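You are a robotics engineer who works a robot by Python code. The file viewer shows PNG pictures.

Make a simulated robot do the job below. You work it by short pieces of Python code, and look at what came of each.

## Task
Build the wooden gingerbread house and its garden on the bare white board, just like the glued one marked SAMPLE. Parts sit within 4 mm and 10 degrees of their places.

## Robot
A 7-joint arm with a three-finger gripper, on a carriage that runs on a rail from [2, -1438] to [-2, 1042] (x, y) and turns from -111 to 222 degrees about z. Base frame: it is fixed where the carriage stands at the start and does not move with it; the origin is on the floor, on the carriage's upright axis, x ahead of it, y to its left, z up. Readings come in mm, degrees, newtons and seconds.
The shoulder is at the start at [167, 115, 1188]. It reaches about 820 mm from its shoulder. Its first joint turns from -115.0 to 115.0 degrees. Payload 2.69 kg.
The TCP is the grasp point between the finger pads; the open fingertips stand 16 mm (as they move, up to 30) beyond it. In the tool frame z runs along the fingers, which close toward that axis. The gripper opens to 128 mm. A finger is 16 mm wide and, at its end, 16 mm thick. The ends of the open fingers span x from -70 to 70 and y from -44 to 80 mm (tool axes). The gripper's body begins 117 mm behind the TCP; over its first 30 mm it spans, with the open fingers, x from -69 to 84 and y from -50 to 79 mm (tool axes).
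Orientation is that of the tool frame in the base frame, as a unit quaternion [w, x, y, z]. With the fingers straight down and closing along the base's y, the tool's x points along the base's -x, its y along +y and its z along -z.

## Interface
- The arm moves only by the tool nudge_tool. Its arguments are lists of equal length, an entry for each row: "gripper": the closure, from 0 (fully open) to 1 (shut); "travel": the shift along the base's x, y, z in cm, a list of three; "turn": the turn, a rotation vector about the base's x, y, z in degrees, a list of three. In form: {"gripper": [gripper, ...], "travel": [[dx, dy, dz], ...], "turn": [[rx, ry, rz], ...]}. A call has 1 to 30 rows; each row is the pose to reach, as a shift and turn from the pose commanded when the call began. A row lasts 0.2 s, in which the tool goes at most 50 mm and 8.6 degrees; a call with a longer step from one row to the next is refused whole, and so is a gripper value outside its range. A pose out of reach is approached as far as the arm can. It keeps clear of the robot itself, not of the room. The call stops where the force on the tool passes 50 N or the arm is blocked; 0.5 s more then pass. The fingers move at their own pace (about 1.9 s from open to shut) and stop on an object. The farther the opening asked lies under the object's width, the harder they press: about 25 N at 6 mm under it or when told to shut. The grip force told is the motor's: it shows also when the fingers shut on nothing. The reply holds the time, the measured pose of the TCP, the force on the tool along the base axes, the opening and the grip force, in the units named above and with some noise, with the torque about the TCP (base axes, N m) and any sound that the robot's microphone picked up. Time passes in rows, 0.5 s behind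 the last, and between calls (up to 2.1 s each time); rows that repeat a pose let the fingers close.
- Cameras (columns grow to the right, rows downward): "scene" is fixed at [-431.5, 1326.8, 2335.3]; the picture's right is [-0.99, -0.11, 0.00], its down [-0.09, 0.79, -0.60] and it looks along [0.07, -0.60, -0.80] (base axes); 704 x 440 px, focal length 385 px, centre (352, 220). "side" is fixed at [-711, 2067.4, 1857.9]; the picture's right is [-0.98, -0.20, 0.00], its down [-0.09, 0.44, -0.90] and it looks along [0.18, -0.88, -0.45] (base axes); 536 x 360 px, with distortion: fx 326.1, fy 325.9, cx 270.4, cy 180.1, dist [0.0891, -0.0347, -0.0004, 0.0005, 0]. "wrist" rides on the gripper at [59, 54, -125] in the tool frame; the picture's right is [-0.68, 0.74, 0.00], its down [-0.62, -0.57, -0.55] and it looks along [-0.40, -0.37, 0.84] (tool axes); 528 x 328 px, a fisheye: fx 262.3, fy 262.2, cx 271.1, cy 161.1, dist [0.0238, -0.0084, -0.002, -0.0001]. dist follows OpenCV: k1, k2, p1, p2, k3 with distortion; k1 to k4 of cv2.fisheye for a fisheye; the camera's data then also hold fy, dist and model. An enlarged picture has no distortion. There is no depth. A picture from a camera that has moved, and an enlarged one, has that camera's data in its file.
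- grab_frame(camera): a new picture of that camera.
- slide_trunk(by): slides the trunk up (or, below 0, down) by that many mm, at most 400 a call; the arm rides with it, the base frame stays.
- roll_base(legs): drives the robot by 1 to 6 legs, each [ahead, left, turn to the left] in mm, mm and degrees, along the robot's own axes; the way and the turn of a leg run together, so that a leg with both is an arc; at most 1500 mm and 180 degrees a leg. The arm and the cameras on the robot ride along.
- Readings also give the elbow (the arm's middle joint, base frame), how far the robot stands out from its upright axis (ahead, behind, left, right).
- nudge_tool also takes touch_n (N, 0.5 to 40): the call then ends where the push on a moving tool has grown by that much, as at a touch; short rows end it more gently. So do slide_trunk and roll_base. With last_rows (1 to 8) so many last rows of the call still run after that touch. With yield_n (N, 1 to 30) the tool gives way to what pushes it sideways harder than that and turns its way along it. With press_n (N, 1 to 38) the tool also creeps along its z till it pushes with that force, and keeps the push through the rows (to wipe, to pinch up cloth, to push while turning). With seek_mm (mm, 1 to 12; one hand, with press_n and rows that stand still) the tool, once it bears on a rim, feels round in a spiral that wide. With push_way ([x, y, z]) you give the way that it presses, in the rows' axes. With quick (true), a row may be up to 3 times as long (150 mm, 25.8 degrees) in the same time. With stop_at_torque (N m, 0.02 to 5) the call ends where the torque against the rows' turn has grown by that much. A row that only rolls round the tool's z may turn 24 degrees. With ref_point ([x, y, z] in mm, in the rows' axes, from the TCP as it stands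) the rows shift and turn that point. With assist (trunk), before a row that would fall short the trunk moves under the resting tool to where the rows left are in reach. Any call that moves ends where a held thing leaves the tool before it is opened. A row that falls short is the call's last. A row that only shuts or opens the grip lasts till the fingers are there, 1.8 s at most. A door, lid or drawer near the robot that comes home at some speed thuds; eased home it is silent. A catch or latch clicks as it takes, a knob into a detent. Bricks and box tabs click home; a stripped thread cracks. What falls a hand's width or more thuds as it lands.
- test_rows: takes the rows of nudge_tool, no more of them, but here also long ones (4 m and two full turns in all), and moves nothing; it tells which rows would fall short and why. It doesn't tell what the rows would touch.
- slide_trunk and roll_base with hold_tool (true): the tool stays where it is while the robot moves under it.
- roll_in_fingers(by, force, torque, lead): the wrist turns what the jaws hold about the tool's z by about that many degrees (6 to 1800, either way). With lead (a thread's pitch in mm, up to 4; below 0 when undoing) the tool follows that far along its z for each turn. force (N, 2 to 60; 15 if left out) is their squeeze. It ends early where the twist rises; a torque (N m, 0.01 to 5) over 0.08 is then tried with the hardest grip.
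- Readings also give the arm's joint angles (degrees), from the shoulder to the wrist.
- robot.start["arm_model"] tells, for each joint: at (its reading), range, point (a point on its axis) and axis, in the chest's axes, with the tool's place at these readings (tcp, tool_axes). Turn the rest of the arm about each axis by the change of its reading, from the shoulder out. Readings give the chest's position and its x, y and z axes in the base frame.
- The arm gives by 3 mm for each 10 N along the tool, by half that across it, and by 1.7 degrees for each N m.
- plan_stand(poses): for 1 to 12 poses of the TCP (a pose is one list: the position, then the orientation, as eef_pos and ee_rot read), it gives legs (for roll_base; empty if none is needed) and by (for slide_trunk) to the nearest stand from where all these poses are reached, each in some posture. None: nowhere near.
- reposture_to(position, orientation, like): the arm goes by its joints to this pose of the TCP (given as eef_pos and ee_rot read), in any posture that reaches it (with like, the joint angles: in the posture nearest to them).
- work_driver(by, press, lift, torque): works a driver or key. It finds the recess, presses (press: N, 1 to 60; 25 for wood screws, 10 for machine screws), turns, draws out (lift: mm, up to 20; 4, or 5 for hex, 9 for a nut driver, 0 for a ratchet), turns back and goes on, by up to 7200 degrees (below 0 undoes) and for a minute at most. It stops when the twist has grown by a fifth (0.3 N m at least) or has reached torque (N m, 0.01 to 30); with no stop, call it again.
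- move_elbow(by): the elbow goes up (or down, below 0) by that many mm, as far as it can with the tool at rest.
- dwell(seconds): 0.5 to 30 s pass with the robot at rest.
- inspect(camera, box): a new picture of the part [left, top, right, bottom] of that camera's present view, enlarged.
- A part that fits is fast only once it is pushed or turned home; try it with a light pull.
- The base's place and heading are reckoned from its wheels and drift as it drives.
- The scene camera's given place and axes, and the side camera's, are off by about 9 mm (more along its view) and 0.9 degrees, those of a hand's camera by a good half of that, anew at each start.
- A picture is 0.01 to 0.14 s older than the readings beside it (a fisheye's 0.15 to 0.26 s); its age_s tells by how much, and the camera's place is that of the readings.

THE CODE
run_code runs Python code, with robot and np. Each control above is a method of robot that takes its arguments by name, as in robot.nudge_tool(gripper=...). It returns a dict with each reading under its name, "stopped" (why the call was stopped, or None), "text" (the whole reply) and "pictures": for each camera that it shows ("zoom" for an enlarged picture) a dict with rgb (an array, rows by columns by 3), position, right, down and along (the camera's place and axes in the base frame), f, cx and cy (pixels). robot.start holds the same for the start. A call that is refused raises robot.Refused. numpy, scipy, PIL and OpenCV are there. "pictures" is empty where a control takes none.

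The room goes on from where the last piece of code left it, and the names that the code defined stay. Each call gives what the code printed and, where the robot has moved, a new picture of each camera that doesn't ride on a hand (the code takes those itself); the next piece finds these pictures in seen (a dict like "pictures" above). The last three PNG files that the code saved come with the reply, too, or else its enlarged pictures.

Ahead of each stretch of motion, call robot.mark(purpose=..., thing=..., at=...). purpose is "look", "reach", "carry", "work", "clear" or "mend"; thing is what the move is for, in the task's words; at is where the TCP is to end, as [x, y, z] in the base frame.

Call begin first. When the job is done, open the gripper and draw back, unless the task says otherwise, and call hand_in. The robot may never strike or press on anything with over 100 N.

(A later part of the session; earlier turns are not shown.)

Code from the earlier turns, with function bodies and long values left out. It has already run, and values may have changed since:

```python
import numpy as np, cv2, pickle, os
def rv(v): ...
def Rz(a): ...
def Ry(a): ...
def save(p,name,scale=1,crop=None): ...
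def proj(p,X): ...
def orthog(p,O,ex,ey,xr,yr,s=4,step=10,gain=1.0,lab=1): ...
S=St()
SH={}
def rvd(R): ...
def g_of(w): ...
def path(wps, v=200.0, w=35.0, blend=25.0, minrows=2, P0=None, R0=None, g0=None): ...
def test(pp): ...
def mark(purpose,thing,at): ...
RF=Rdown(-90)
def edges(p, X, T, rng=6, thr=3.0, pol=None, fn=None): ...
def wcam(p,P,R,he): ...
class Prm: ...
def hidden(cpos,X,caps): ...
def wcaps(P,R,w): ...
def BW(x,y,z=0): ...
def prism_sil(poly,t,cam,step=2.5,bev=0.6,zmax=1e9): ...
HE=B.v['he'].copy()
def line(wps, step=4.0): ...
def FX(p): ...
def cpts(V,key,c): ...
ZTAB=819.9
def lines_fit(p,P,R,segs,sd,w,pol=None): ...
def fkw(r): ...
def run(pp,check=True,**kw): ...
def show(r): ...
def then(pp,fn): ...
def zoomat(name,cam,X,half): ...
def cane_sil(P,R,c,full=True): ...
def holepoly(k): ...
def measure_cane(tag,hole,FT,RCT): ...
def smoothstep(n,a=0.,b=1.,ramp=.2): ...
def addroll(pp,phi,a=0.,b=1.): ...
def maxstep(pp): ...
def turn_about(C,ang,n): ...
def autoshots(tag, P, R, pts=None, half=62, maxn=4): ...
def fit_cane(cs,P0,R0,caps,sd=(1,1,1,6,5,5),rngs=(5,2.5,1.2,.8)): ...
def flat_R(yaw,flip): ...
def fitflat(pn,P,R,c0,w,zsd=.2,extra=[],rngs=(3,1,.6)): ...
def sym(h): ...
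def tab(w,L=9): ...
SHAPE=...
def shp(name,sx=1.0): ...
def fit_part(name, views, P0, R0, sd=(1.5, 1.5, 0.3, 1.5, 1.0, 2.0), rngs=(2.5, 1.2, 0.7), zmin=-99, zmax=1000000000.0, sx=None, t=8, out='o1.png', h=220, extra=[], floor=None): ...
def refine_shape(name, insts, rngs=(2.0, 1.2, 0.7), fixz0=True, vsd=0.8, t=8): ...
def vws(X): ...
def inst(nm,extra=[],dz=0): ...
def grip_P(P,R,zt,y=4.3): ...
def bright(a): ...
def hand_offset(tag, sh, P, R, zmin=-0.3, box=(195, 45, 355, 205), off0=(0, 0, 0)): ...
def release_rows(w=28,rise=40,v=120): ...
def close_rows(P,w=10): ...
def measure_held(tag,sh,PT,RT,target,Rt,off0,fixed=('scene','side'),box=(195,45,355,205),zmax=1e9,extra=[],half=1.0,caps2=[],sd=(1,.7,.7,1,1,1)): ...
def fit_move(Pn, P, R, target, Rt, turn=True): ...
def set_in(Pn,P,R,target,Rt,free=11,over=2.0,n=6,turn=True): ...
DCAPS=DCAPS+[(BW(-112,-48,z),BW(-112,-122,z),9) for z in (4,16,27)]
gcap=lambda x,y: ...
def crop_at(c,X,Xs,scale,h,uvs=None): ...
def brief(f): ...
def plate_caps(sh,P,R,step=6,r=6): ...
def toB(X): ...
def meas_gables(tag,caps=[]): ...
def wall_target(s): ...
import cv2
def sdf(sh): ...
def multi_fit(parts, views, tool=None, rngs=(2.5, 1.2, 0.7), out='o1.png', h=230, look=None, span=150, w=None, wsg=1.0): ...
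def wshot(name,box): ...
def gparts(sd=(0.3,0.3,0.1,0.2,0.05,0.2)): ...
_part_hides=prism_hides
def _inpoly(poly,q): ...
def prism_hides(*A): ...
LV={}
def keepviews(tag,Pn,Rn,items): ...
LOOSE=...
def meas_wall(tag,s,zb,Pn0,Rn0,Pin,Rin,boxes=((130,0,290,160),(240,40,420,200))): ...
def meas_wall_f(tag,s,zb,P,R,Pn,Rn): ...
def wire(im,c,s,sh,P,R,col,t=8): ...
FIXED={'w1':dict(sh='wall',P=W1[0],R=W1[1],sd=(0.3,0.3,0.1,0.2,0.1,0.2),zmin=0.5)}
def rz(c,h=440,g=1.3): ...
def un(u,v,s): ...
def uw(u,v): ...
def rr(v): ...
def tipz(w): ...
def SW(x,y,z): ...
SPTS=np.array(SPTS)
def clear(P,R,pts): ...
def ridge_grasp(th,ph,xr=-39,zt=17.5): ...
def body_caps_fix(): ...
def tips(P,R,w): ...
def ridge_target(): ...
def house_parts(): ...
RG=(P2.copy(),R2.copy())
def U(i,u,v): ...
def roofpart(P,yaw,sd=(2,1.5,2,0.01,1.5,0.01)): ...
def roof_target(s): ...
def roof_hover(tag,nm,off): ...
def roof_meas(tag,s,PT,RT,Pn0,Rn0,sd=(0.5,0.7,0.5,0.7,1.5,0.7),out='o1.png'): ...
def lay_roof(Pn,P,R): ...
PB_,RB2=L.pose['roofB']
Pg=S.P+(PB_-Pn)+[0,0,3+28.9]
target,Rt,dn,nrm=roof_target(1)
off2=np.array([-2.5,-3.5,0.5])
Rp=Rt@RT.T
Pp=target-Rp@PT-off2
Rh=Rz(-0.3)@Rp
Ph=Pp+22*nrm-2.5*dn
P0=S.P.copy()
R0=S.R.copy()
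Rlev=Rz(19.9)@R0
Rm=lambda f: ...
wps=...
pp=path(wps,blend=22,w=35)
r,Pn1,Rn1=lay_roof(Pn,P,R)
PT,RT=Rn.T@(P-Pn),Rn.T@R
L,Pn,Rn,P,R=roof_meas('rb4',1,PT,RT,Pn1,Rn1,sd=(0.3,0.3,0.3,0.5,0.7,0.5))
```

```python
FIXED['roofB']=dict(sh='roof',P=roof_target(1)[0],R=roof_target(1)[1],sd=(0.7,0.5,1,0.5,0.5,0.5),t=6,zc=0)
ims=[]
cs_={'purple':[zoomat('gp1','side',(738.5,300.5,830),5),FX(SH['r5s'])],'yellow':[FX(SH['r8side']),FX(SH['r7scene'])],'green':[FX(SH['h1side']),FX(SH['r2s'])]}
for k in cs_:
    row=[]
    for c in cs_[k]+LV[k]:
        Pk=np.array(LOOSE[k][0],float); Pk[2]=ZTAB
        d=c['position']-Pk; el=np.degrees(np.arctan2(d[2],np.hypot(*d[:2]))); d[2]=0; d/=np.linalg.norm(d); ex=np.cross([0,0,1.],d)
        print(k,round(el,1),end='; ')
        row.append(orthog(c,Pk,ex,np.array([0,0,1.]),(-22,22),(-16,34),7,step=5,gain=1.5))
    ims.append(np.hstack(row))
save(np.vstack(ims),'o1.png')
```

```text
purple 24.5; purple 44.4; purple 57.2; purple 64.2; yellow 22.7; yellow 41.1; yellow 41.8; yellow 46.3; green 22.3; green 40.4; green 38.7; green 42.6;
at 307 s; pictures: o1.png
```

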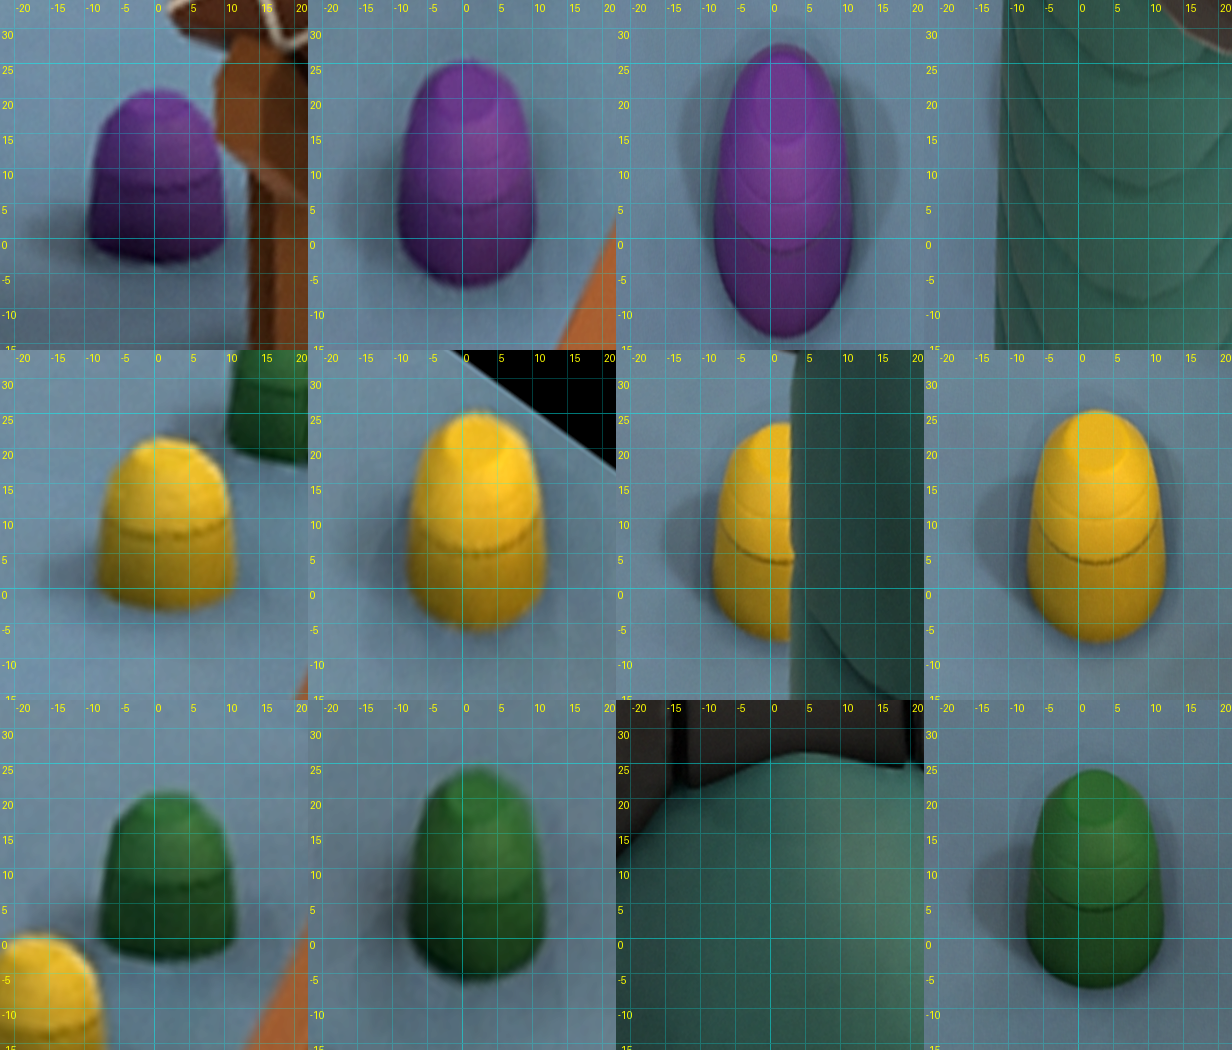

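```python
from scipy.spatial import ConvexHull
def ring(prof,n=48,c=(0,0,0)):
    a=np.linspace(0,2*np.pi,n,endpoint=False)
    return np.array([[r*np.cos(t),r*np.sin(t),z] for r,z in prof for t in a])+c
def boxv(hx,hy,z0,z1,c=(0,0,0)): return np.array([[sx*hx,sy*hy,z] for sx in(-1,1) for sy in(-1,1) for z in(z0,z1)],float)+c
def cvx_sil(V,o,step):
    d=V.mean(0)-o; d/=np.linalg.norm(d); e1=np.cross(d,[0.3,0.5,0.81]); e1/=np.linalg.norm(e1); e2=np.cross(d,e1)
    q=V-o; uv=np.c_[q@e1,q@e2]/(q@d)[:,None]; h=ConvexHull(uv).vertices
    A=V[h]; Bv=np.roll(A,-1,0); D=np.linalg.norm(V.mean(0)-o)
    l=np.linalg.norm(np.roll(uv[h],-1,0)-uv[h],axis=1)*D; cum=np.r_[0,np.cumsum(l)]
    s=np.arange(step/2,cum[-1],step); i=np.clip(np.searchsorted(cum,s)-1,0,len(h)-1); f=(s-cum[i])/l[i]
    T=Bv[i]-A[i]; return A[i]+T*f[:,None],T/np.linalg.norm(T,axis=1)[:,None]
_EQ={}
def cvx_hides(o,W,V,P,R,margin):
    key=V.tobytes()
    if key not in _EQ: _EQ[key]=np.unique(ConvexHull(V).equations.round(6),axis=0)
    E=_EQ[key]; a=R.T@(o-P); d=(W-P)@R-a; Ln=np.linalg.norm(d,axis=1)
    num=-(E[:,:3]@a+E[:,3]-margin); den=d@E[:,:3].T; den=np.where(np.abs(den)<1e-9,1e-9,den); s=num/den
    s0=np.where(den<0,s,-1e9).max(1); s1=np.where(den>0,s,1e9).min(1)
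    return (s0<s1)&(s0<1-(margin+1.0 if margin>0 else 0.5)/Ln)
def multi_fit(parts,views,tool=None,rngs=(2.5,1.2,0.7),out='o1.png',h=230,w=None,wsg=1.0,quiet=(),fmargin=0.0,thr=3):
    L=Prm()
    for k,q in parts.items(): L.add(k,np.zeros(6),np.maximum(q.get('sd',[1e-3]*6),1e-3))
    if tool is not None: L.add('tool',np.zeros(6),tool[2])
    w=S.last['width'] if w is None else w
    def tpose(v): return tool[0]+v['tool'][:3],rv(v['tool'][3:])@tool[1]
    def pose(v,k):
        q=parts[k]; P,R=q['P']+q['R']@v[k][:3],q['R']@rv(v[k][3:])
        if q.get('held'):
            Pn,Rn=tpose(v); return Pn+Rn@P,Rn@R
        return P,R
    def cam(v,i):
        p,kind=views[i]
        return wcam(p,*tpose(v),HE) if kind=='w' else p
    for rng in rngs:
        M=[]
        for i,(p,kind) in enumerate(views):
            c=cam(L.v,i); caps=list(DCAPS); o=c['position']
            if tool is not None and kind!='o':
                Pn,Rn=tpose(L.v); caps+=[(a,b,r_+fmargin) for a,b,r_ in wcaps(Pn,Rn,w)]
                if kind!='w': caps+=[(Pn+Rn@[0,0,-175],Pn+Rn@[0,0,-290],60),(Pn+Rn@[59,54,-130],Pn+Rn@[59,54,-135],20)]
            for k,q in parts.items():
                if q.get('nofit'): continue
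                P,R=pose(L.v,k); t=q.get('t',8)
                sc=c['f']/np.linalg.norm(P+R@[0,0,q.get('zc',40 if 'sh' in q else 10)]-o)
                if 'cvx' in q:
                    XT=[cvx_sil(V,R.T@(o-P),max(0.8,4/sc)) for V in q['cvx']]; X=np.vstack([a for a,b in XT]); T=np.vstack([b for a,b in XT])
                    own=np.concatenate([[j]*len(a) for j,(a,b) in enumerate(XT)])
                else: X,T=prism_sil(SHAPE[q['sh']],t,R.T@(o-P),step=max(1.5,5/sc),zmax=q.get('zmax',1e9))
                W=P+X@R.T
                keep=(X[:,2]>q.get('zmin',-99))&~hidden(o,W,caps)&((W-o)@c['along']>20)
                for k2,q2 in parts.items():
                    if 'cvx' in q2:
                        for j,V in enumerate(q2['cvx']):
                            hd=cvx_hides(o,W,V,*pose(L.v,k2),0.5 if k2==k else 1.0)
                            keep&=~(hd&(own!=j)) if k2==k else ~hd
                    else: keep&=~_part_hides(o,W,q2['sh'],*pose(L.v,k2),q2.get('t',8),-0.4 if k2==k else (1.5 if 'sh' in q else 0.3))
                if keep.sum()<2: continue
                X,T,W=X[keep],T[keep],W[keep]
                ok,m,nn=edges(c,W,T@R.T,rng=max(2,rng*sc),thr=thr)
                if ok.any(): M.append((i,k,X[ok],m[ok],nn[ok],max(0.6,0.13*sc)*(wsg if kind=='w' else 1)))
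        def res(v):
            o=[]; cs={}
            for i,k,X,m,nn,sg in M:
                if i not in cs: cs[i]=cam(v,i)
                P,R=pose(v,k); o.append(((proj(cs[i],P+X@R.T)-m)*nn).sum(1)/sg)
            return np.concatenate(o)
        L.solve(res,loss='cauchy')
    for k in L.v:
        if k not in quiet: print(k,L.v[k],'sd',L.sd[k],[(i,len(X)) for i,kk,X,*_ in M if kk==k])
    print('med',np.median(np.abs(L.r)).round(2))
    ims=[]
    for i in range(len(views)):
        c=cam(L.v,i); Ws=[pose(L.v,k)[0]+X@pose(L.v,k)[1].T for ii,k,X,*_ in M if ii==i]
        im=np.clip(np.ascontiguousarray(c['rgb'])*1.3,0,255).astype(np.uint8); s=2*h/im.shape[0]
        im=cv2.resize(im,None,fx=s,fy=s,interpolation=cv2.INTER_AREA if s<1 else cv2.INTER_CUBIC)
        for W in Ws:
            for u in proj(c,W): cv2.circle(im,tuple(np.round(((u+0.5)*s-0.5)*16).astype(int).tolist()),16,(0,255,0),-1,cv2.LINE_AA,4)
        ims.append(im)
    H=max(a.shape[0] for a in ims); ims=[np.pad(a,((0,H-a.shape[0]),(0,0),(0,0))) for a in ims]
    if len(ims)>3:
        n=(len(ims)+1)//2; a,b=np.hstack(ims[:n]),np.hstack(ims[n:]); Wd=max(a.shape[1],b.shape[1])
        L.im=np.vstack([np.pad(x,((0,0),(0,Wd-x.shape[1]),(0,0))) for x in (a,b)])
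    else: L.im=np.hstack(ims)
    if out: save(L.im,out)
    L.pose={k:pose(L.v,k) for k in parts}; L.M=M; L.cams=[cam(L.v,i) for i in range(len(views))]
    if tool is not None: L.tool=tpose(L.v)
    return L
GPROF=[(9.7,0),(9.85,0.5),(9.0,10),(7.7,15.3),(4.3,19.0)]
GUM=ring(GPROF)
I3=np.eye(3); GD={}
good={'purple':cs_['purple']+LV['purple'][:1],'yellow':cs_['yellow']+LV['yellow'][1:],'green':cs_['green']+LV['green'][1:]}
ims=[]
for k in good:
    Pk=np.array([*LOOSE[k][0][:2],ZTAB],float)
    L=multi_fit({k:dict(cvx=[GUM],P=Pk,R=I3,sd=(3,3,1,0,0,0))},[(c,'f') for c in good[k]],None,rngs=(3,1.5,0.8),out=None)
    GD[k]=L.pose[k][0]; print(GD[k])
    ims.append(np.hstack([crop_at(c,GD[k]+[0,0,9],[[x] for ii,kk,X,*_ in L.M if ii==i for x in GD[k]+X],200/(c['f']/np.linalg.norm(GD[k]-c['position']))/32,100) for i,c in enumerate(good[k])]))
save(np.vstack(ims),'o1.png')
save(np.hstack([rz(c,330,1.5) for c in LV['chim']]+[rz(zoomat('ch1','side',(490,112,840),5),330)]),'o2.png')
print([c['position'].round(0) for c in LV['chim']])
```

```text
purple [ 0.92 -1.95 -0.16  0.    0.   -0.  ] sd [0.05 0.03 0.07 0.   0.   0.  ] [(0, 37), (1, 38), (2, 84)]
med 1.01
[739.42 298.55 819.74]
yellow [ 0.81 -3.77 -0.35  0.   -0.   -0.  ] sd [0.12 0.09 0.15 0.   0.   0.  ] [(0, 28), (1, 29), (2, 68)]
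med 0.45
[845.81 131.73 819.55]
green [ 0.13 -3.26 -0.33  0.   -0.    0.  ] sd [0.23 0.2  0.27 0.   0.   0.  ] [(0, 20), (1, 18), (2, 57)]
med 0.45
[862.63  80.74 819.57]
[array([ 527.,  322., 1150.]), array([ 523., -170., 1036.]), array([ 645.,  348., 1150.]), array([ 407.,  -21., 1006.])]
at 307 s; pictures: o1.png, o2.png
```

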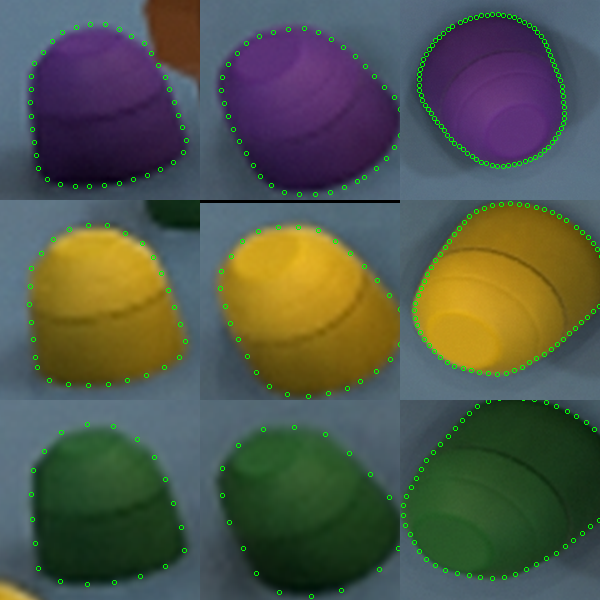

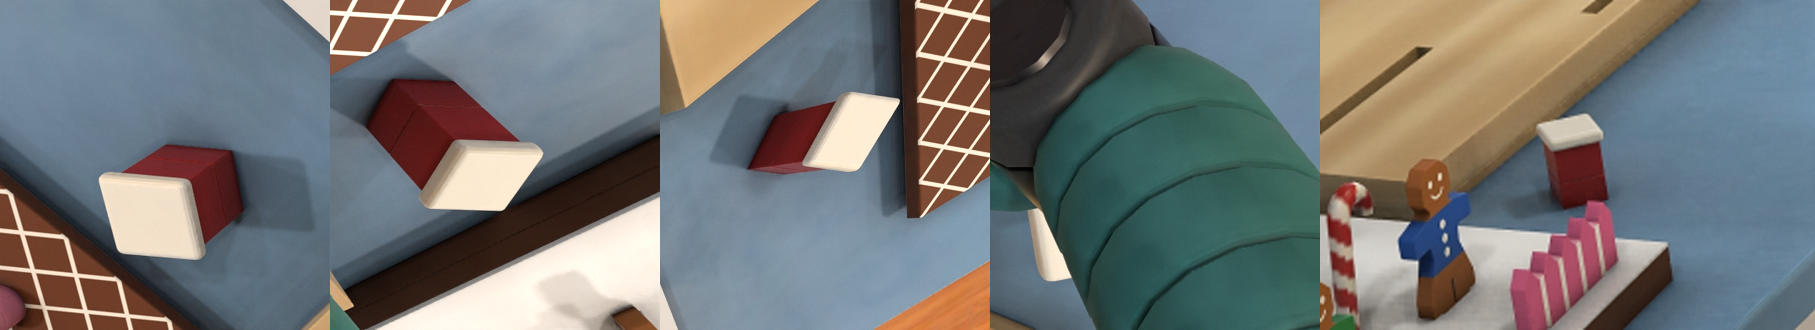

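```python
THG=25.0
Rgum=Ry(-THG)@RF
P0=S.P.copy(); R0=S.R.copy()
Rm=lambda f: rv(rvd(Rgum@R0.T)*f)@R0
print(np.linalg.norm(rvd(Rgum@R0.T)))
wps=[(P0+34*nrm,None,g_of(28),100),(np.array([615,410,1055]),Rm(0.3),None,200),(np.array([715,330,1075]),Rm(0.8),g_of(30),200)]
pp=[(P0,R0,g_of(28))]+path(wps,g0=g_of(28),blend=18,w=40)
print(len(pp),maxstep(pp),test(pp))
for a in pp: print(a[0].round(0),toB(a[0]+29*a[1][:,2]).round(0),clear(a[0],a[1],SPTS),(a[0]-280*a[1][:,2]).round(0))
mark('clear','second roof panel',P0+34*nrm)
r=run(pp[:3])
mark('reach','green gumdrop',GD['green']+[-12,0,34])
r=run(pp[3:])
r0=r
r=robot.roll_base(legs=[[0,-190,0]]); print(r['text'])
r1=r
r=robot.slide_trunk(by=-100); print(r['text']); S.last=r
```

```text
147.08823923206646
19 (np.float64(19.3), np.float64(8.0)) every row is in reach
[584. 405. 967.] [ 57.  51. 106.] (np.float64(219.0), np.float64(130.0)) [ 577.  587. 1179.]
[584. 410. 973.] [ 57.  56. 112.] (np.float64(222.0), np.float64(136.0)) [ 576.  592. 1185.]
[584. 422. 988.] [ 57.  68. 127.] (np.float64(232.0), np.float64(150.0)) [ 576.  604. 1201.]
[ 587.  425. 1000.] [ 60.  71. 139.] (np.float64(234.0), np.float64(160.0)) [ 585.  600. 1218.]
[ 593.  422. 1011.] [ 64.  69. 149.] (np.float64(234.0), np.float64(168.0)) [ 599.  586. 1238.]
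[ 598.  419. 1022.] [ 69.  67. 159.] (np.float64(234.0), np.float64(175.0)) [ 610.  572. 1256.]
[ 604.  416. 1033.] [ 74.  66. 169.] (np.float64(235.0), np.float64(182.0)) [ 619.  557. 1274.]
[ 610.  413. 1044.] [ 80.  64. 180.] (np.float64(237.0), np.float64(185.0)) [ 627.  540. 1293.]
[ 616.  409. 1054.] [ 86.  61. 188.] (np.float64(239.0), np.float64(190.0)) [ 633.  523. 1309.]
[ 625.  402. 1057.] [ 95.  55. 191.] (np.float64(235.0), np.float64(191.0)) [ 641.  501. 1318.]
[ 636.  393. 1059.] [106.  47. 193.] (np.float64(231.0), np.float64(193.0)) [ 648.  478. 1326.]
[ 647.  385. 1061.] [117.  40. 194.] (np.float64(223.0), np.float64(196.0)) [ 653.  456. 1332.]
[ 658.  376. 1064.] [129.  32. 196.] (np.float64(214.0), np.float64(201.0)) [ 657.  434. 1337.]
[ 668.  368. 1066.] [140.  25. 198.] (np.float64(207.0), np.float64(207.0)) [ 658.  414. 1342.]
[ 678.  359. 1068.] [151.  17. 200.] (np.float64(203.0), np.float64(214.0)) [ 658.  394. 1345.]
[ 689.  351. 1070.] [163.   9. 202.] (np.float64(200.0), np.float64(221.0)) [ 657.  375. 1347.]
[ 700.  342. 1072.] [174.   1. 205.] (np.float64(200.0), np.float64(228.0)) [ 655.  359. 1348.]
[ 710.  334. 1074.] [186.  -7. 207.] (np.float64(203.0), np.float64(235.0)) [ 652.  343. 1348.]
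[ 715.  330. 1075.] [191. -11. 208.] (np.float64(205.0), np.float64(238.0)) [ 651.  337. 1347.]
t 308.2 P [583.3 421.1 988.3] fk-cmd [-0.38  0.   -0.48] [ 0.31 -0.11 -0.16] F [0.5, 0.2, -0.2] T [-0.03, 0.01, -0.03] w 27.5 gf 0.0 q [-27.7, -4.6, 55.5, 78.9, -60.9, 86.0, -17.5]
t 312.0 P [ 714.6  330.2 1075.7] fk-cmd [-0.7  -0.64 -0.47] [-0.37 -0.17 -0.27] F [-0.2, 0.7, 0.4] T [0.0, 0.02, -0.02] w 29.9 gf 0.1 q [-20.3, 21.2, 40.5, 71.4, -19.4, 64.0, 46.4]
time: 313.9
eef_pos: [714.1, 138.3, 1076.8]
ee_rot: [0.109, 0.522, 0.844, 0.048]
ft_force: [0.7, -0.2, 0.4]
wrist_torque: [0.0, 0.0, 0.01]
width: 29.9
grip_force: 0.0
joint angles: [-20.3, 21.2, 40.5, 71.4, -19.4, 64.0, 46.4]
elbow: [419.5, 149.5, 1399.2]
trunk travel left (down, up): [-824.0, 166.0]
robot x, y, heading: [-3.9, 99.0, 0.1]
stands out: [752.0, 218.0, 1153.0, 1747.0]
chest position: [-1.0, 98.3, 1207.6]
chest axes: [[1.0, 0.0022, 0.0003], [-0.0022, 1.0, 0.0008], [-0.0003, -0.0008, 1.0]]
time: 315.7
eef_pos: [714.4, 139.6, 976.9]
ee_rot: [0.109, 0.522, 0.844, 0.049]
ft_force: [0.4, 0.4, 0.1]
wrist_torque: [0.01, -0.01, -0.01]
width: 29.9
grip_force: 0.0
joint angles: [-20.3, 21.2, 40.5, 71.3, -19.4, 64.0, 46.3]
elbow: [418.5, 150.7, 1301.8]
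trunk travel left (down, up): [-724.0, 266.0]
robot x, y, heading: [-3.9, 98.5, 0.1]
stands out: [753.0, 219.0, 1153.0, 1747.0]
chest position: [-0.6, 98.1, 1107.6]
chest axes: [[1.0, 0.0024, 0.0002], [-0.0024, 1.0, 0.0001], [-0.0002, -0.0001, 1.0]]
at 316 s; pictures: scene, side
```

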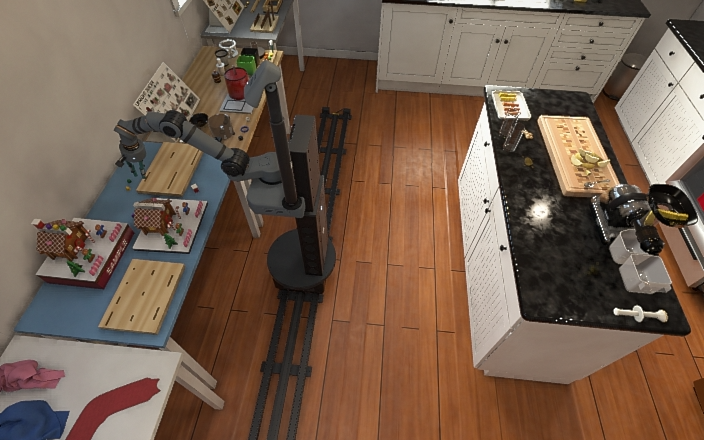

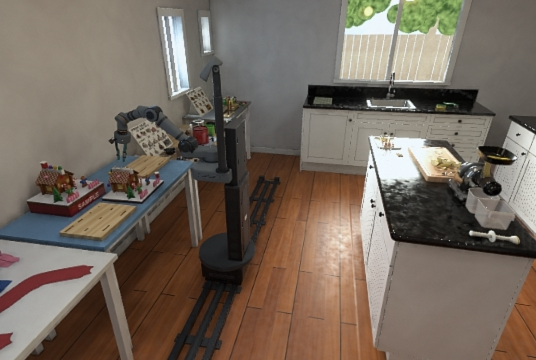

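```python
S.P=S.P+[-0.4,-190.3,-100]; CH=np.array([-0.9,99.0,1105.5]); CHY=0.15
Pf,Rf=fkw(r); print('fk-cmd',Pf-S.P,rvd(Rf@S.R.T))
def gum_grasp(G,th,az=0.0):
    R=Rz(az)@Ry(-th)@RF; s,c=np.sin(np.radians(th)),np.cos(np.radians(th))
    zt=0.2+(8.75+8)*s
    a=4.0*th/25
    return np.array([G[0],G[1],ZTAB])+Rz(az)@[(a-zt*s)/c,0,zt]-28.6*R[:,2],R
off=np.array([-2.5,-3.5,-1.0])
Pg,Rg=gum_grasp(GD['green'],25); print(Pg,Pg-280*Rg[:,2]-off)
Ph=Pg-26*Rg[:,2]-off
pp=path([(Ph-35*Rg[:,2]+[-8,4,0],Rg,None,190),(Ph,Rg,None,90)],blend=20,w=38)
print(len(pp),maxstep(pp),test(pp+[(Pg-off-[0,0,1],Rg,S.g)]))
for a in pp: print(a[0].round(0),(a[0]-280*a[1][:,2]).round(0))
r=run(pp)
def gum_hover(tag,k,off,others):
    vs=[(wshot(tag+'a',(215,75,335,195)),'w'),(wshot(tag+'b',(150,0,420,230)),'w'),(zoomat(tag+'s','scene',GD[k]+[0,0,25],11),'f'),(zoomat(tag+'d','side',GD[k]+[0,0,25],8),'f')]
    parts={n:dict(cvx=[GUM],P=np.array([*GD[n][:2],ZTAB-0.2]),R=I3,sd=(0.7,0.7,0.2,0,0,0)) for n in [k]+others}
    L=multi_fit(parts,vs,(S.P+off,S.R,(2,2,1.5,0.25,0.25,0.25)),rngs=(5,3,1.5,0.8),h=200)
    Pn,Rn=L.tool; print('off',Pn-S.P,'gum in tool',Rn.T@(L.pose[k][0]-Pn))
    return L
L=gum_hover('gg1','green',off,['yellow'])
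```

```text
fk-cmd [-0.14 -0.65  0.05] [-0.4  -0.26 -0.17]
[851.57  80.74 853.1 ] [ 735.73   84.24 1107.87]
8 (np.float64(31.5), np.float64(6.9)) every row is in reach
[724. 135. 969.] [ 655.  140. 1240.]
[748. 124. 955.] [ 666.  126. 1223.]
[772. 112. 939.] [ 678.  111. 1203.]
[797. 100. 924.] [ 690.   99. 1183.]
[819.  90. 909.] [ 702.   89. 1163.]
[830.  86. 895.] [ 712.   86. 1149.]
[839.  85. 883.] [ 721.   85. 1136.]
[843.  84. 878.] [ 725.   84. 1131.]
t 317.6 P [843.8  82.8 876.5] fk-cmd [-0.61 -1.92 -1.33] [-0.54  0.14 -0.09] F [0.5, 0.6, 0.2] T [0.0, 0.01, 0.01] w 29.9 gf 0.1 q [-10.6, 15.6, 69.6, 39.3, -12.2, 54.0, 69.7]
green [-0.34  0.67  0.19 -0.    0.   -0.  ] sd [0.11 0.12 0.12 0.   0.   0.  ] [(0, 72), (1, 31), (2, 17), (3, 17)]
yellow [ 0.32 -0.21 -0.36  0.   -0.   -0.  ] sd [0.1  0.11 0.11 0.   0.   0.  ] [(0, 24), (1, 34), (2, 46), (3, 31)]
tool [-2.43  0.06 -2.08 -0.02  0.02 -0.19] sd [0.19 0.2  0.29 0.19 0.19 0.09] []
med 0.31
off [-4.93 -3.44 -3.08] gum in tool [ 0.71 -1.21 59.78]
at 318 s; pictures: scene, side, o1.png
```

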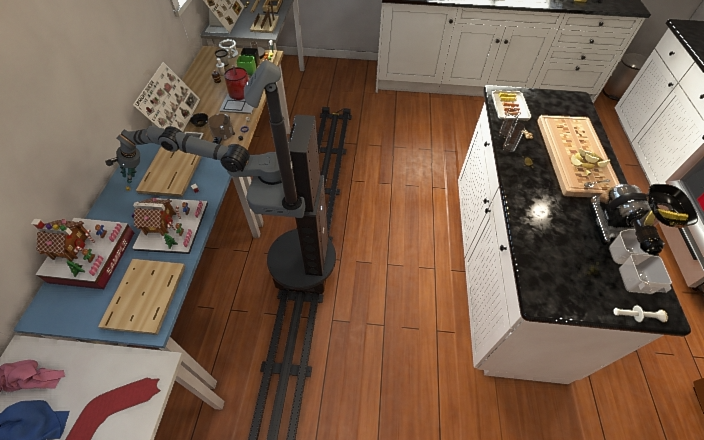

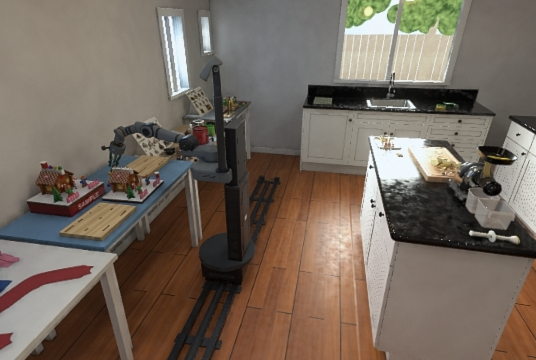

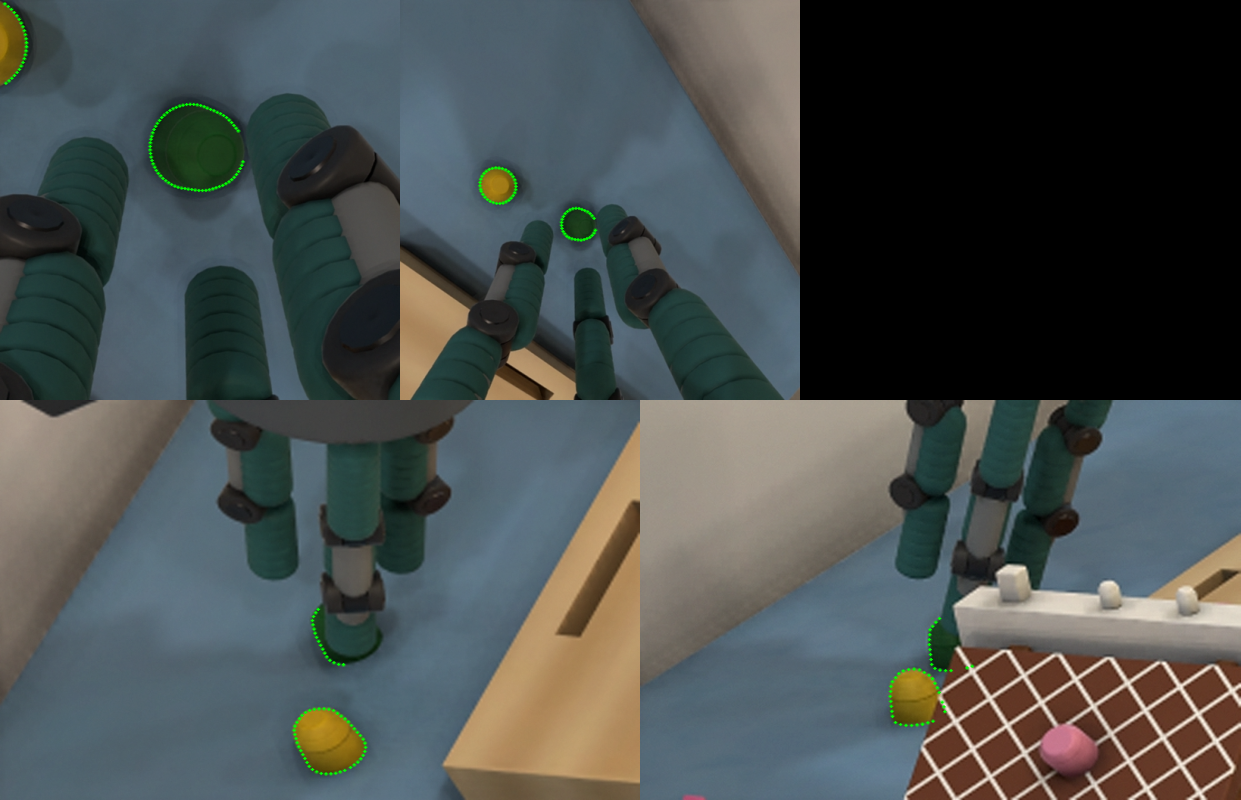

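```python
Pn,Rn=L.tool; off=Pn-S.P; Gk=L.pose['green'][0]; GD['yellow']=L.pose['yellow'][0]
pv=[zoomat('pg'+c,c,BW(55,0,146),10 if c=='scene' else 7.5) for c in('scene','side')]
Pq,Rq=RG
save(np.vstack([orthog(c,Pq+Rq@[0,0,0],Rq[:,0],Rq[:,2],(-70,70),(22,56),9,step=5,gain=1.4) for c in pv]),'o2.png')
Pg,Rg=gum_grasp(Gk,25); Pgc=Pg-off; z_=Rg[:,2]
pp=line([(Pgc-17*z_,Rg,4.5),(Pgc-6*z_,None,4.0),(Pgc+1.5*z_,None,2.5)])
print(test(pp))
mark('reach','green gumdrop',Pgc)
r=run(pp,touch_n=2.5)
print('above the grip pose by',S.P-Pgc)
save(rz(wshot('gg2',(215,75,335,195)),400,1.6),'o1.png')
```

```text
every row is in reach
t 319.8 P [856.9  84.2 856.9] fk-cmd [-0.91 -0.97 -0.46] [-0.42  0.1  -0.17] F [0.0, -0.5, -0.2] T [0.01, 0.03, -0.03] w 29.9 gf 0.0 q [-4.3, 7.2, 78.2, 25.6, -15.2, 60.0, 70.8]
above the grip pose by [ 0.63  0.   -1.36]
at 320 s; pictures: scene, side, o2.png, o1.png
```

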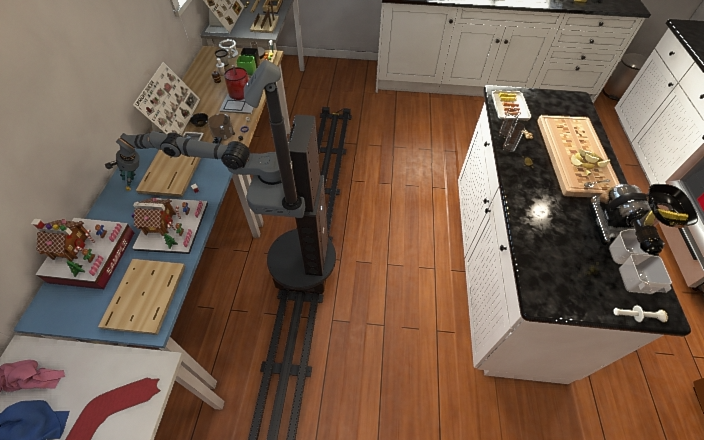

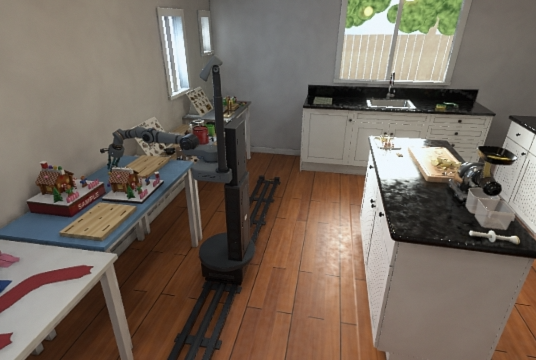

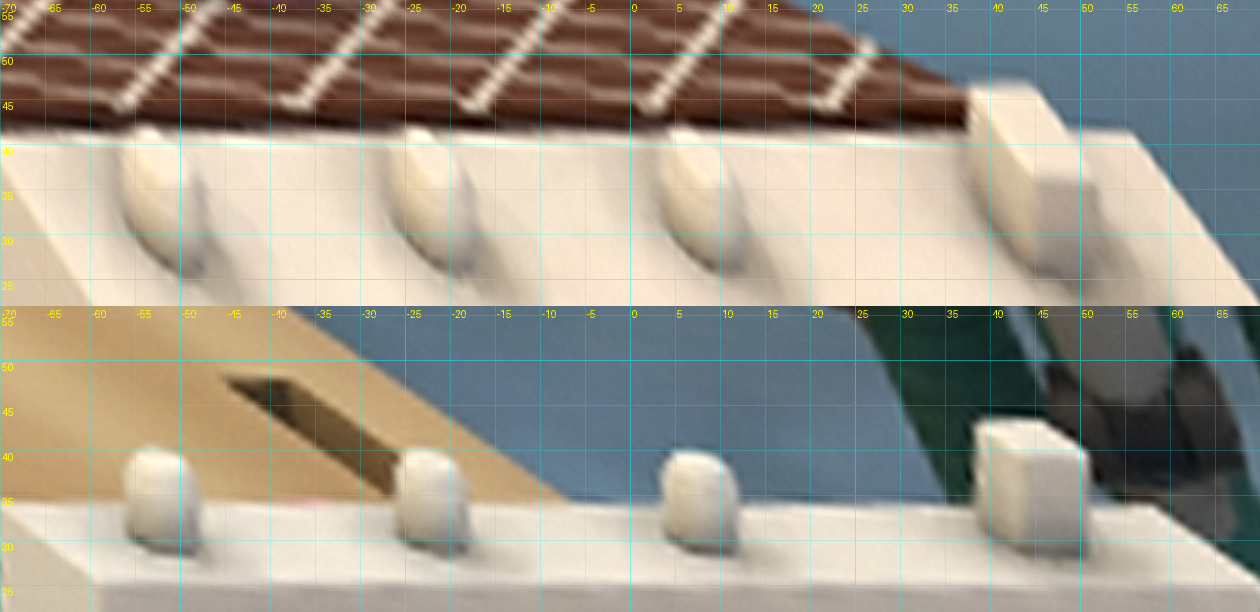

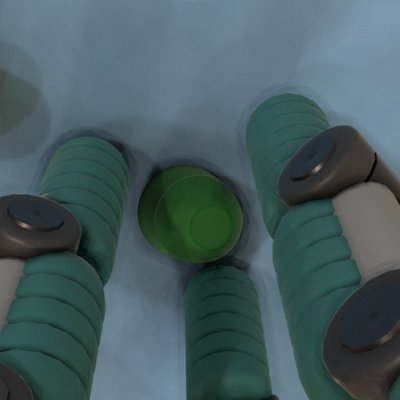

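```python
L=gum_hover('gg3','green',off,['yellow'])
Pn,Rn=L.tool; print('tips over table',tips(Pn,Rn,30)[:,2]-ZTAB-2.75,'to grip pose',gum_grasp(L.pose['green'][0],25)[0]-Pn)
vs=[zoomat('gg3f'+c,c,GD['green']+[0,0,20],7 if c=='scene' else 6) for c in('scene','side')]
ims=[]
for c in vs:
    X=[[Pn+Rn@[23.2*np.cos(a)+8*np.cos(t),23.2*np.sin(a)+8*np.sin(t),tipz(30)]] for a in np.radians([90,210,330]) for t in np.linspace(0,6.28,16)]
    ims.append(crop_at(c,GD['green']+[0,0,15],X,440/(c['f']/np.linalg.norm(GD['green']-c['position']))/75,220))
save(np.clip(np.hstack(ims)*1.5,0,255).astype(np.uint8),'o2.png')
```

```text
green [-0.3   1.06  0.    0.   -0.    0.  ] sd [0.24 0.17 0.19 0.   0.   0.  ] [(0, 72), (1, 36), (3, 1)]
yellow [-0.14  0.11 -0.22 -0.   -0.   -0.  ] sd [0.12 0.12 0.12 0.   0.   0.  ] [(1, 38), (2, 46), (3, 31)]
tool [ 0.87  1.23  0.84 -0.08  0.26 -0.09] sd [0.25 0.17 0.33 0.21 0.19 0.23] []
med 0.34
off [-4.06 -2.21 -2.24] gum in tool [-0.78 -5.05 33.88]
tips over table [13.05 -1.49 -1.55] to grip pose [-1.47 -0.84  0.52]
at 320 s; pictures: o1.png, o2.png
```

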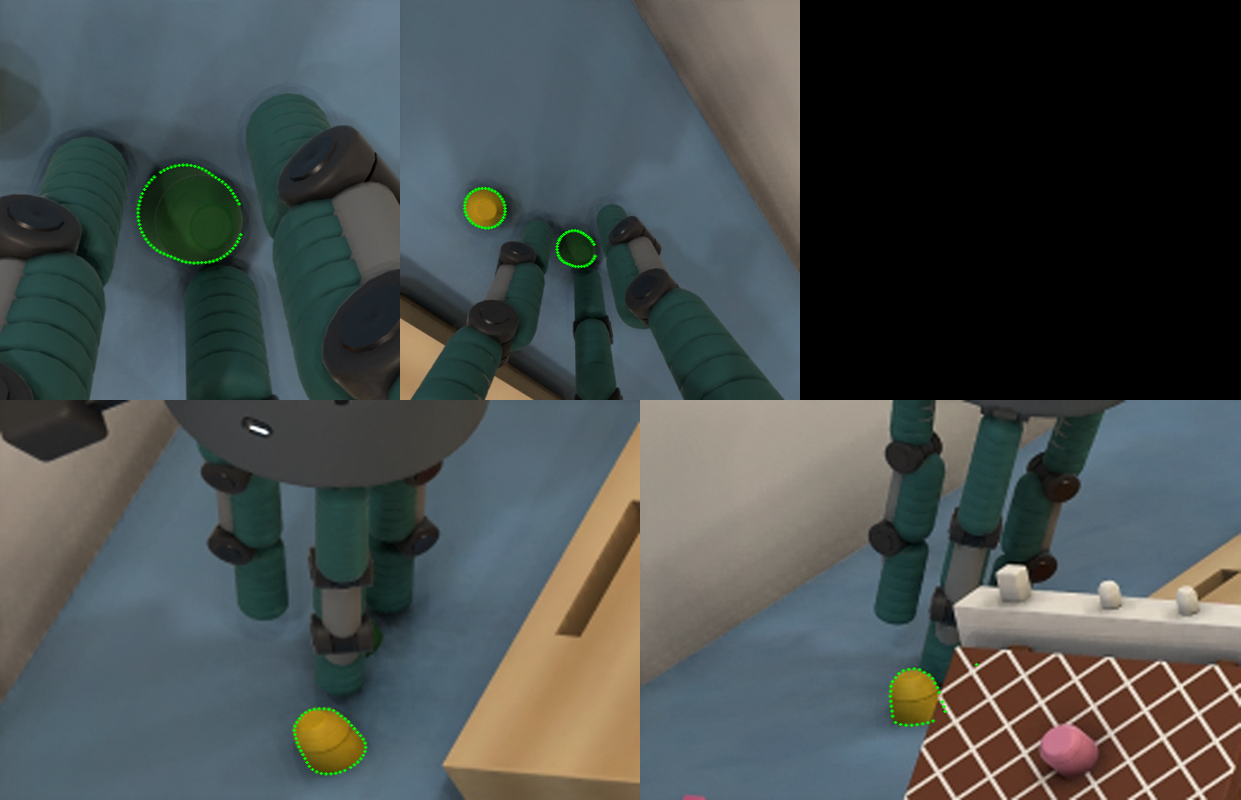

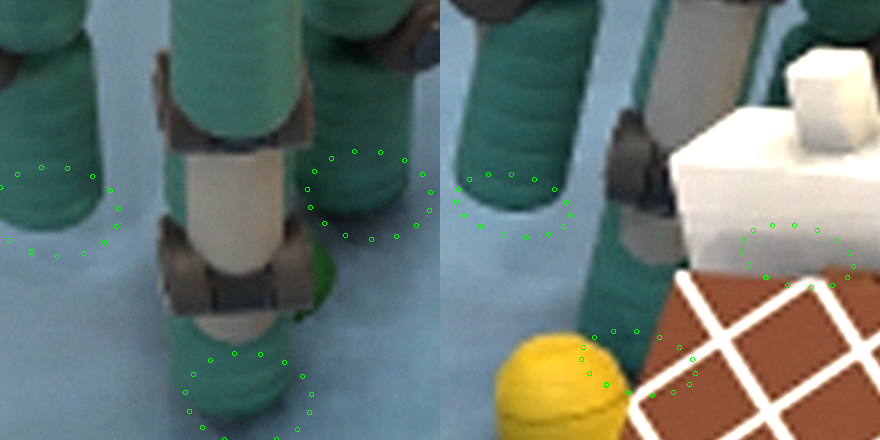

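```python
SRC='''
def multi_fit(parts,views,tool=None,rngs=(2.5,1.2,0.7),out='o1.png',h=230,w=None,wsg=1.0,quiet=(),thr=3,fingers=False,crop=None):
    L=Prm(); parts=dict(parts)
    w=S.last['width'] if w is None else w
    if fingers:
        for j,a in enumerate(np.radians([90,210,330])):
            e=np.array([np.cos(a),np.sin(a),0]); zt=tipz(w)
            parts['f%d'%j]=dict(cvx=[ring([(6.2,0),(7.5,0.6),(8,2),(8,40)],32)],P=e*(w/2+8.2)+[0,0,zt],R=np.diag([1.,-1,-1]),held=True,finger=j,zhi=16,zc=5)
        quiet=tuple(quiet)+('f0','f1','f2')
    for k,q in parts.items():
        if 'sd' in q: L.add(k,np.zeros(6),np.maximum(q['sd'],1e-3))
    if tool is not None: L.add('tool',np.zeros(6),tool[2])
    def tpose(v): return tool[0]+v['tool'][:3],rv(v['tool'][3:])@tool[1]
    def pose(v,k):
        q=parts[k]; P,R=(q['P']+q['R']@v[k][:3],q['R']@rv(v[k][3:])) if 'sd' in q else (q['P'],q['R'])
        if q.get('held'):
            Pn,Rn=tpose(v); return Pn+Rn@P,Rn@R
        return P,R
    def cam(v,i):
        p,kind=views[i]
        return wcam(p,*tpose(v),HE) if kind=='w' else p
    for rng in rngs:
        M=[]
        for i,(p,kind) in enumerate(views):
            c=cam(L.v,i); o=c['position']; fc=[]; caps0=list(DCAPS)
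            if tool is not None and kind!='o':
                Pn,Rn=tpose(L.v); fc=wcaps(Pn,Rn,w)
                if kind!='w': caps0+=[(Pn+Rn@[0,0,-175],Pn+Rn@[0,0,-290],60),(Pn+Rn@[59,54,-130],Pn+Rn@[59,54,-135],20)]
            for k,q in parts.items():
                if q.get('nofit') or ('finger' in q and kind!='f'): continue
                caps=caps0+[x for j,x in enumerate(fc) if not(fingers and j%3==0)]
                P,R=pose(L.v,k); t=q.get('t',8)
                sc=c['f']/np.linalg.norm(P+R@[0,0,q.get('zc',40 if 'sh' in q else 10)]-o)
                if 'cvx' in q:
                    XT=[cvx_sil(V,R.T@(o-P),max(0.8,4/sc)) for V in q['cvx']]; X=np.vstack([a for a,b in XT]); T=np.vstack([b for a,b in XT])
                    own=np.concatenate([[j]*len(a) for j,(a,b) in enumerate(XT)])
                else: X,T=prism_sil(SHAPE[q['sh']],t,R.T@(o-P),step=max(1.5,5/sc),zmax=q.get('zmax',1e9))
                W=P+X@R.T
                keep=(X[:,2]>q.get('zmin',-99))&(X[:,2]<q.get('zhi',1e9))&~hidden(o,W,caps)&((W-o)@c['along']>20)
                for k2,q2 in parts.items():
                    if 'cvx' in q2:
                        for j,V in enumerate(q2['cvx']):
                            hd=cvx_hides(o,W,V,*pose(L.v,k2),0.5 if k2==k else 1.0)
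                            keep&=~(hd&(own!=j)) if k2==k else ~hd
                    else: keep&=~_part_hides(o,W,q2['sh'],*pose(L.v,k2),q2.get('t',8),-0.4 if k2==k else (1.5 if 'sh' in q else 0.3))
                if keep.sum()<2: continue
                X,T,W=X[keep],T[keep],W[keep]
                ok,m,nn=edges(c,W,T@R.T,rng=max(2,rng*sc),thr=thr)
                if ok.any(): M.append((i,k,X[ok],m[ok],nn[ok],max(0.6,0.13*sc)*(wsg if kind=='w' else 1)))
        def res(v):
            o=[]; cs={}
            for i,k,X,m,nn,sg in M:
                if i not in cs: cs[i]=cam(v,i)
                P,R=pose(v,k); o.append(((proj(cs[i],P+X@R.T)-m)*nn).sum(1)/sg)
            return np.concatenate(o)
        L.solve(res,loss='cauchy')
    for k in L.v:
        if k not in quiet: print(k,L.v[k],'sd',L.sd[k],[(i,len(X)) for i,kk,X,*_ in M if kk==k])
    print('med',np.median(np.abs(L.r)).round(2))
    ims=[]
    for i in range(len(views)):
        c=cam(L.v,i); Ws=[pose(L.v,k)[0]+X@pose(L.v,k)[1].T for ii,k,X,*_ in M if ii==i]
        im=np.clip(np.ascontiguousarray(c['rgb'])*1.3,0,255).astype(np.uint8); s=2*h/im.shape[0]
        im=cv2.resize(im,None,fx=s,fy=s,interpolation=cv2.INTER_AREA if s<1 else cv2.INTER_CUBIC)
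        for W in Ws:
            for u in proj(c,W): cv2.circle(im,tuple(np.round(((u+0.5)*s-0.5)*16).astype(int).tolist()),16,(0,255,0),-1,cv2.LINE_AA,4)
        ims.append(im)
    H=max(a.shape[0] for a in ims); ims=[np.pad(a,((0,H-a.shape[0]),(0,0),(0,0))) for a in ims]
    if len(ims)>3:
        n=(len(ims)+1)//2; a,b=np.hstack(ims[:n]),np.hstack(ims[n:]); Wd=max(a.shape[1],b.shape[1])
        L.im=np.vstack([np.pad(x,((0,0),(0,Wd-x.shape[1]),(0,0))) for x in (a,b)])
    else: L.im=np.hstack(ims)
    if out: save(L.im,out)
    L.pose={k:pose(L.v,k) for k in parts}; L.M=M; L.cams=[cam(L.v,i) for i in range(len(views))]
    if tool is not None: L.tool=tpose(L.v)
    return L
'''
exec(SRC)
def occl(): 
    return {k:{kk:vv for kk,vv in dict(q,nofit=True).items() if kk!='sd'} for k,q in FIXED.items() if k in('ridge','roofA','roofB')}
def gum_hover(tag,k,off,others,rngs=(5,3,1.5,0.8)):
    vs=[(wshot(tag+'a',(215,75,335,195)),'w'),(zoomat(tag+'s','scene',GD[k]+[0,0,22],10),'f'),(zoomat(tag+'d','side',GD[k]+[0,0,22],7),'f')]
    parts={n:dict(cvx=[GUM],P=np.array([*GD[n][:2],ZTAB-0.2]),R=I3,sd=(0.7,0.7,0.2,0,0,0)) for n in [k]+others}; parts.update(occl())
    L=multi_fit(parts,vs,(S.P+off,S.R,(2,2,1.5,0.25,0.25,0.25)),rngs=rngs,h=190,fingers=True,wsg=2.0)
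    Pn,Rn=L.tool; print('off',Pn-S.P,'gum in tool',Rn.T@(L.pose[k][0]-Pn))
    return L
L=gum_hover('gg4','green',np.array([-4.3,-1.2,1.2]),['yellow'],rngs=(3,1.5,0.8))
Pn,Rn=L.tool; print('tips over table',tips(Pn,Rn,30)[:,2]-ZTAB-2.75,'to grip pose',gum_grasp(L.pose['green'][0],25)[0]-Pn)
```

```text
green [ 1.53 -1.08  0.18  0.   -0.    0.  ] sd [0.17 0.15 0.17 0.   0.   0.  ] [(0, 74), (2, 3)]
yellow [-0.12  0.14 -0.23  0.   -0.   -0.  ] sd [0.12 0.12 0.13 0.   0.   0.  ] [(1, 46), (2, 32)]
tool [ 1.82 -2.11 -0.87 -0.43  0.1  -0.12] sd [0.18 0.19 0.19 0.18 0.17 0.13] []
med 0.62
off [-2.48 -3.31  0.33] gum in tool [-1.59 -5.91 36.16]
tips over table [15.71  1.21  0.9 ] to grip pose [-1.21 -1.87 -2.05]
at 320 s; pictures: o1.png
```

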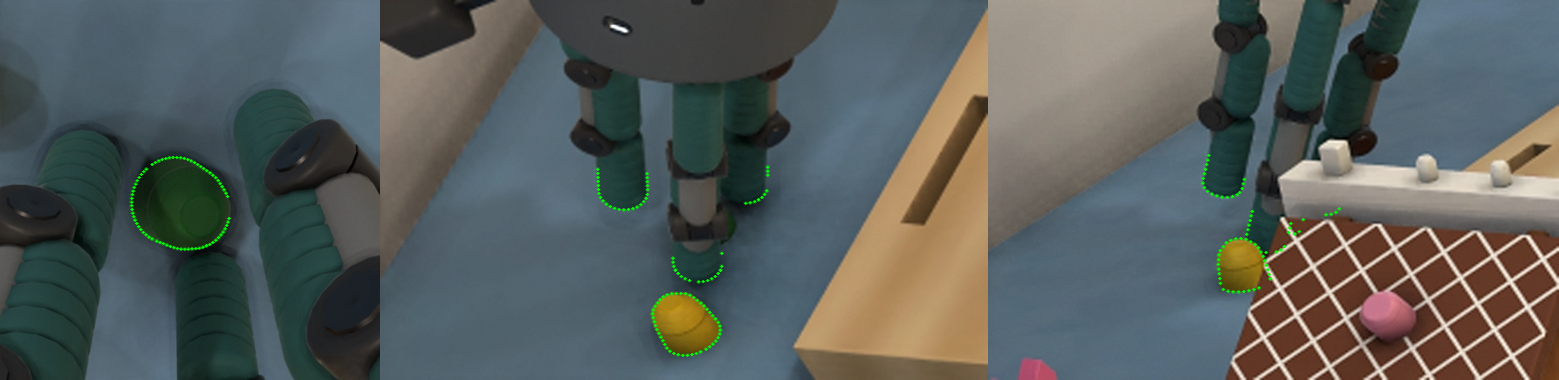

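```python
off=Pn-S.P; Gk=L.pose['green'][0]; P0=S.P.copy(); Rg=S.R.copy(); dR=Rn@S.R.T
pp=[(P0+[-1.2,-1.9,-1.2],Rg,g_of(26)),(P0+[-1.3,-1.9,-2.3],Rg,g_of(21)),(P0+[-1.3,-1.9,-2.9],Rg,g_of(13)),(P0+[-1.3,-1.9,-2.9],Rg,g_of(13))]
r=run(pp)
def gum_held(tag,Pn0,Rn0,PT,RT,X,sd=(1.5,1.5,1.5,6,6,0),extra={},tsd=(1,1,1,0.2,0.2,0.2),rngs=(3,2,1.2,0.7),boxes=((225,95,325,195),),half=(8,6),out='o1.png'):
    vs=[(wshot(tag+'a%d'%i,b),'w') for i,b in enumerate(boxes)]+[(zoomat(tag+'s','scene',X,half[0]),'f'),(zoomat(tag+'d','side',X,half[1]),'f')]
    parts={'gum':dict(cvx=[GUM-[0,0,9]],P=PT+RT@[0,0,9],R=RT,sd=sd,held=True,zc=0)}; parts.update(occl()); parts.update(extra)
    L=multi_fit(parts,vs,(Pn0,Rn0,tsd),rngs=rngs,h=200,fingers=True,wsg=1.5,out=out,quiet=('gf','gb','w1','w2','roofA','roofB'))
    Pn,Rn=L.tool; P,R=L.pose['gum']; P=P-R@[0,0,9]
    print('off',Pn-S.P,'base in tool',Rn.T@(P-Pn),'axis',R[:,2].round(3)*57.3,'lean in hand',np.degrees(np.arccos(-R[:,2]@Rn[:,2])).round(1))
    return L,Pn,Rn,P,R
Pn0=S.P+off; Rn0=dR@S.R
L,Pn,Rn,P,R=gum_held('gg5',Pn0,Rn0,Rn0.T@(Gk-Pn0),Rn0.T,Gk+[0,0,18])
```

```text
t 321.0 P [855.7  82.7 854.3] fk-cmd [-0.49 -1.13  0.26] [-0.35 -0.06 -0.16] F [-0.2, -0.7, 3.7] T [0.03, -0.04, -0.01] w 17.9 gf 18.5 q [-5.4, 8.9, 77.4, 28.0, -14.1, 57.9, 70.6]
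gum [ 0.75 -0.3  -2.57  1.25 -8.2  -0.  ] sd [0.1  0.18 0.23 1.67 1.14 0.  ] [(0, 32), (1, 2), (2, 7)]
tool [ 2.82 -2.49 -1.86 -0.03 -0.02 -0.06] sd [0.25 0.25 0.24 0.17 0.18 0.14] []
med 0.5
off [ 0.34 -5.8  -1.53] base in tool [ 0.22 -2.71 37.16] axis [-8.19 -1.2  56.73] lean in hand 16.8
at 321 s; pictures: scene, side, o1.png
```

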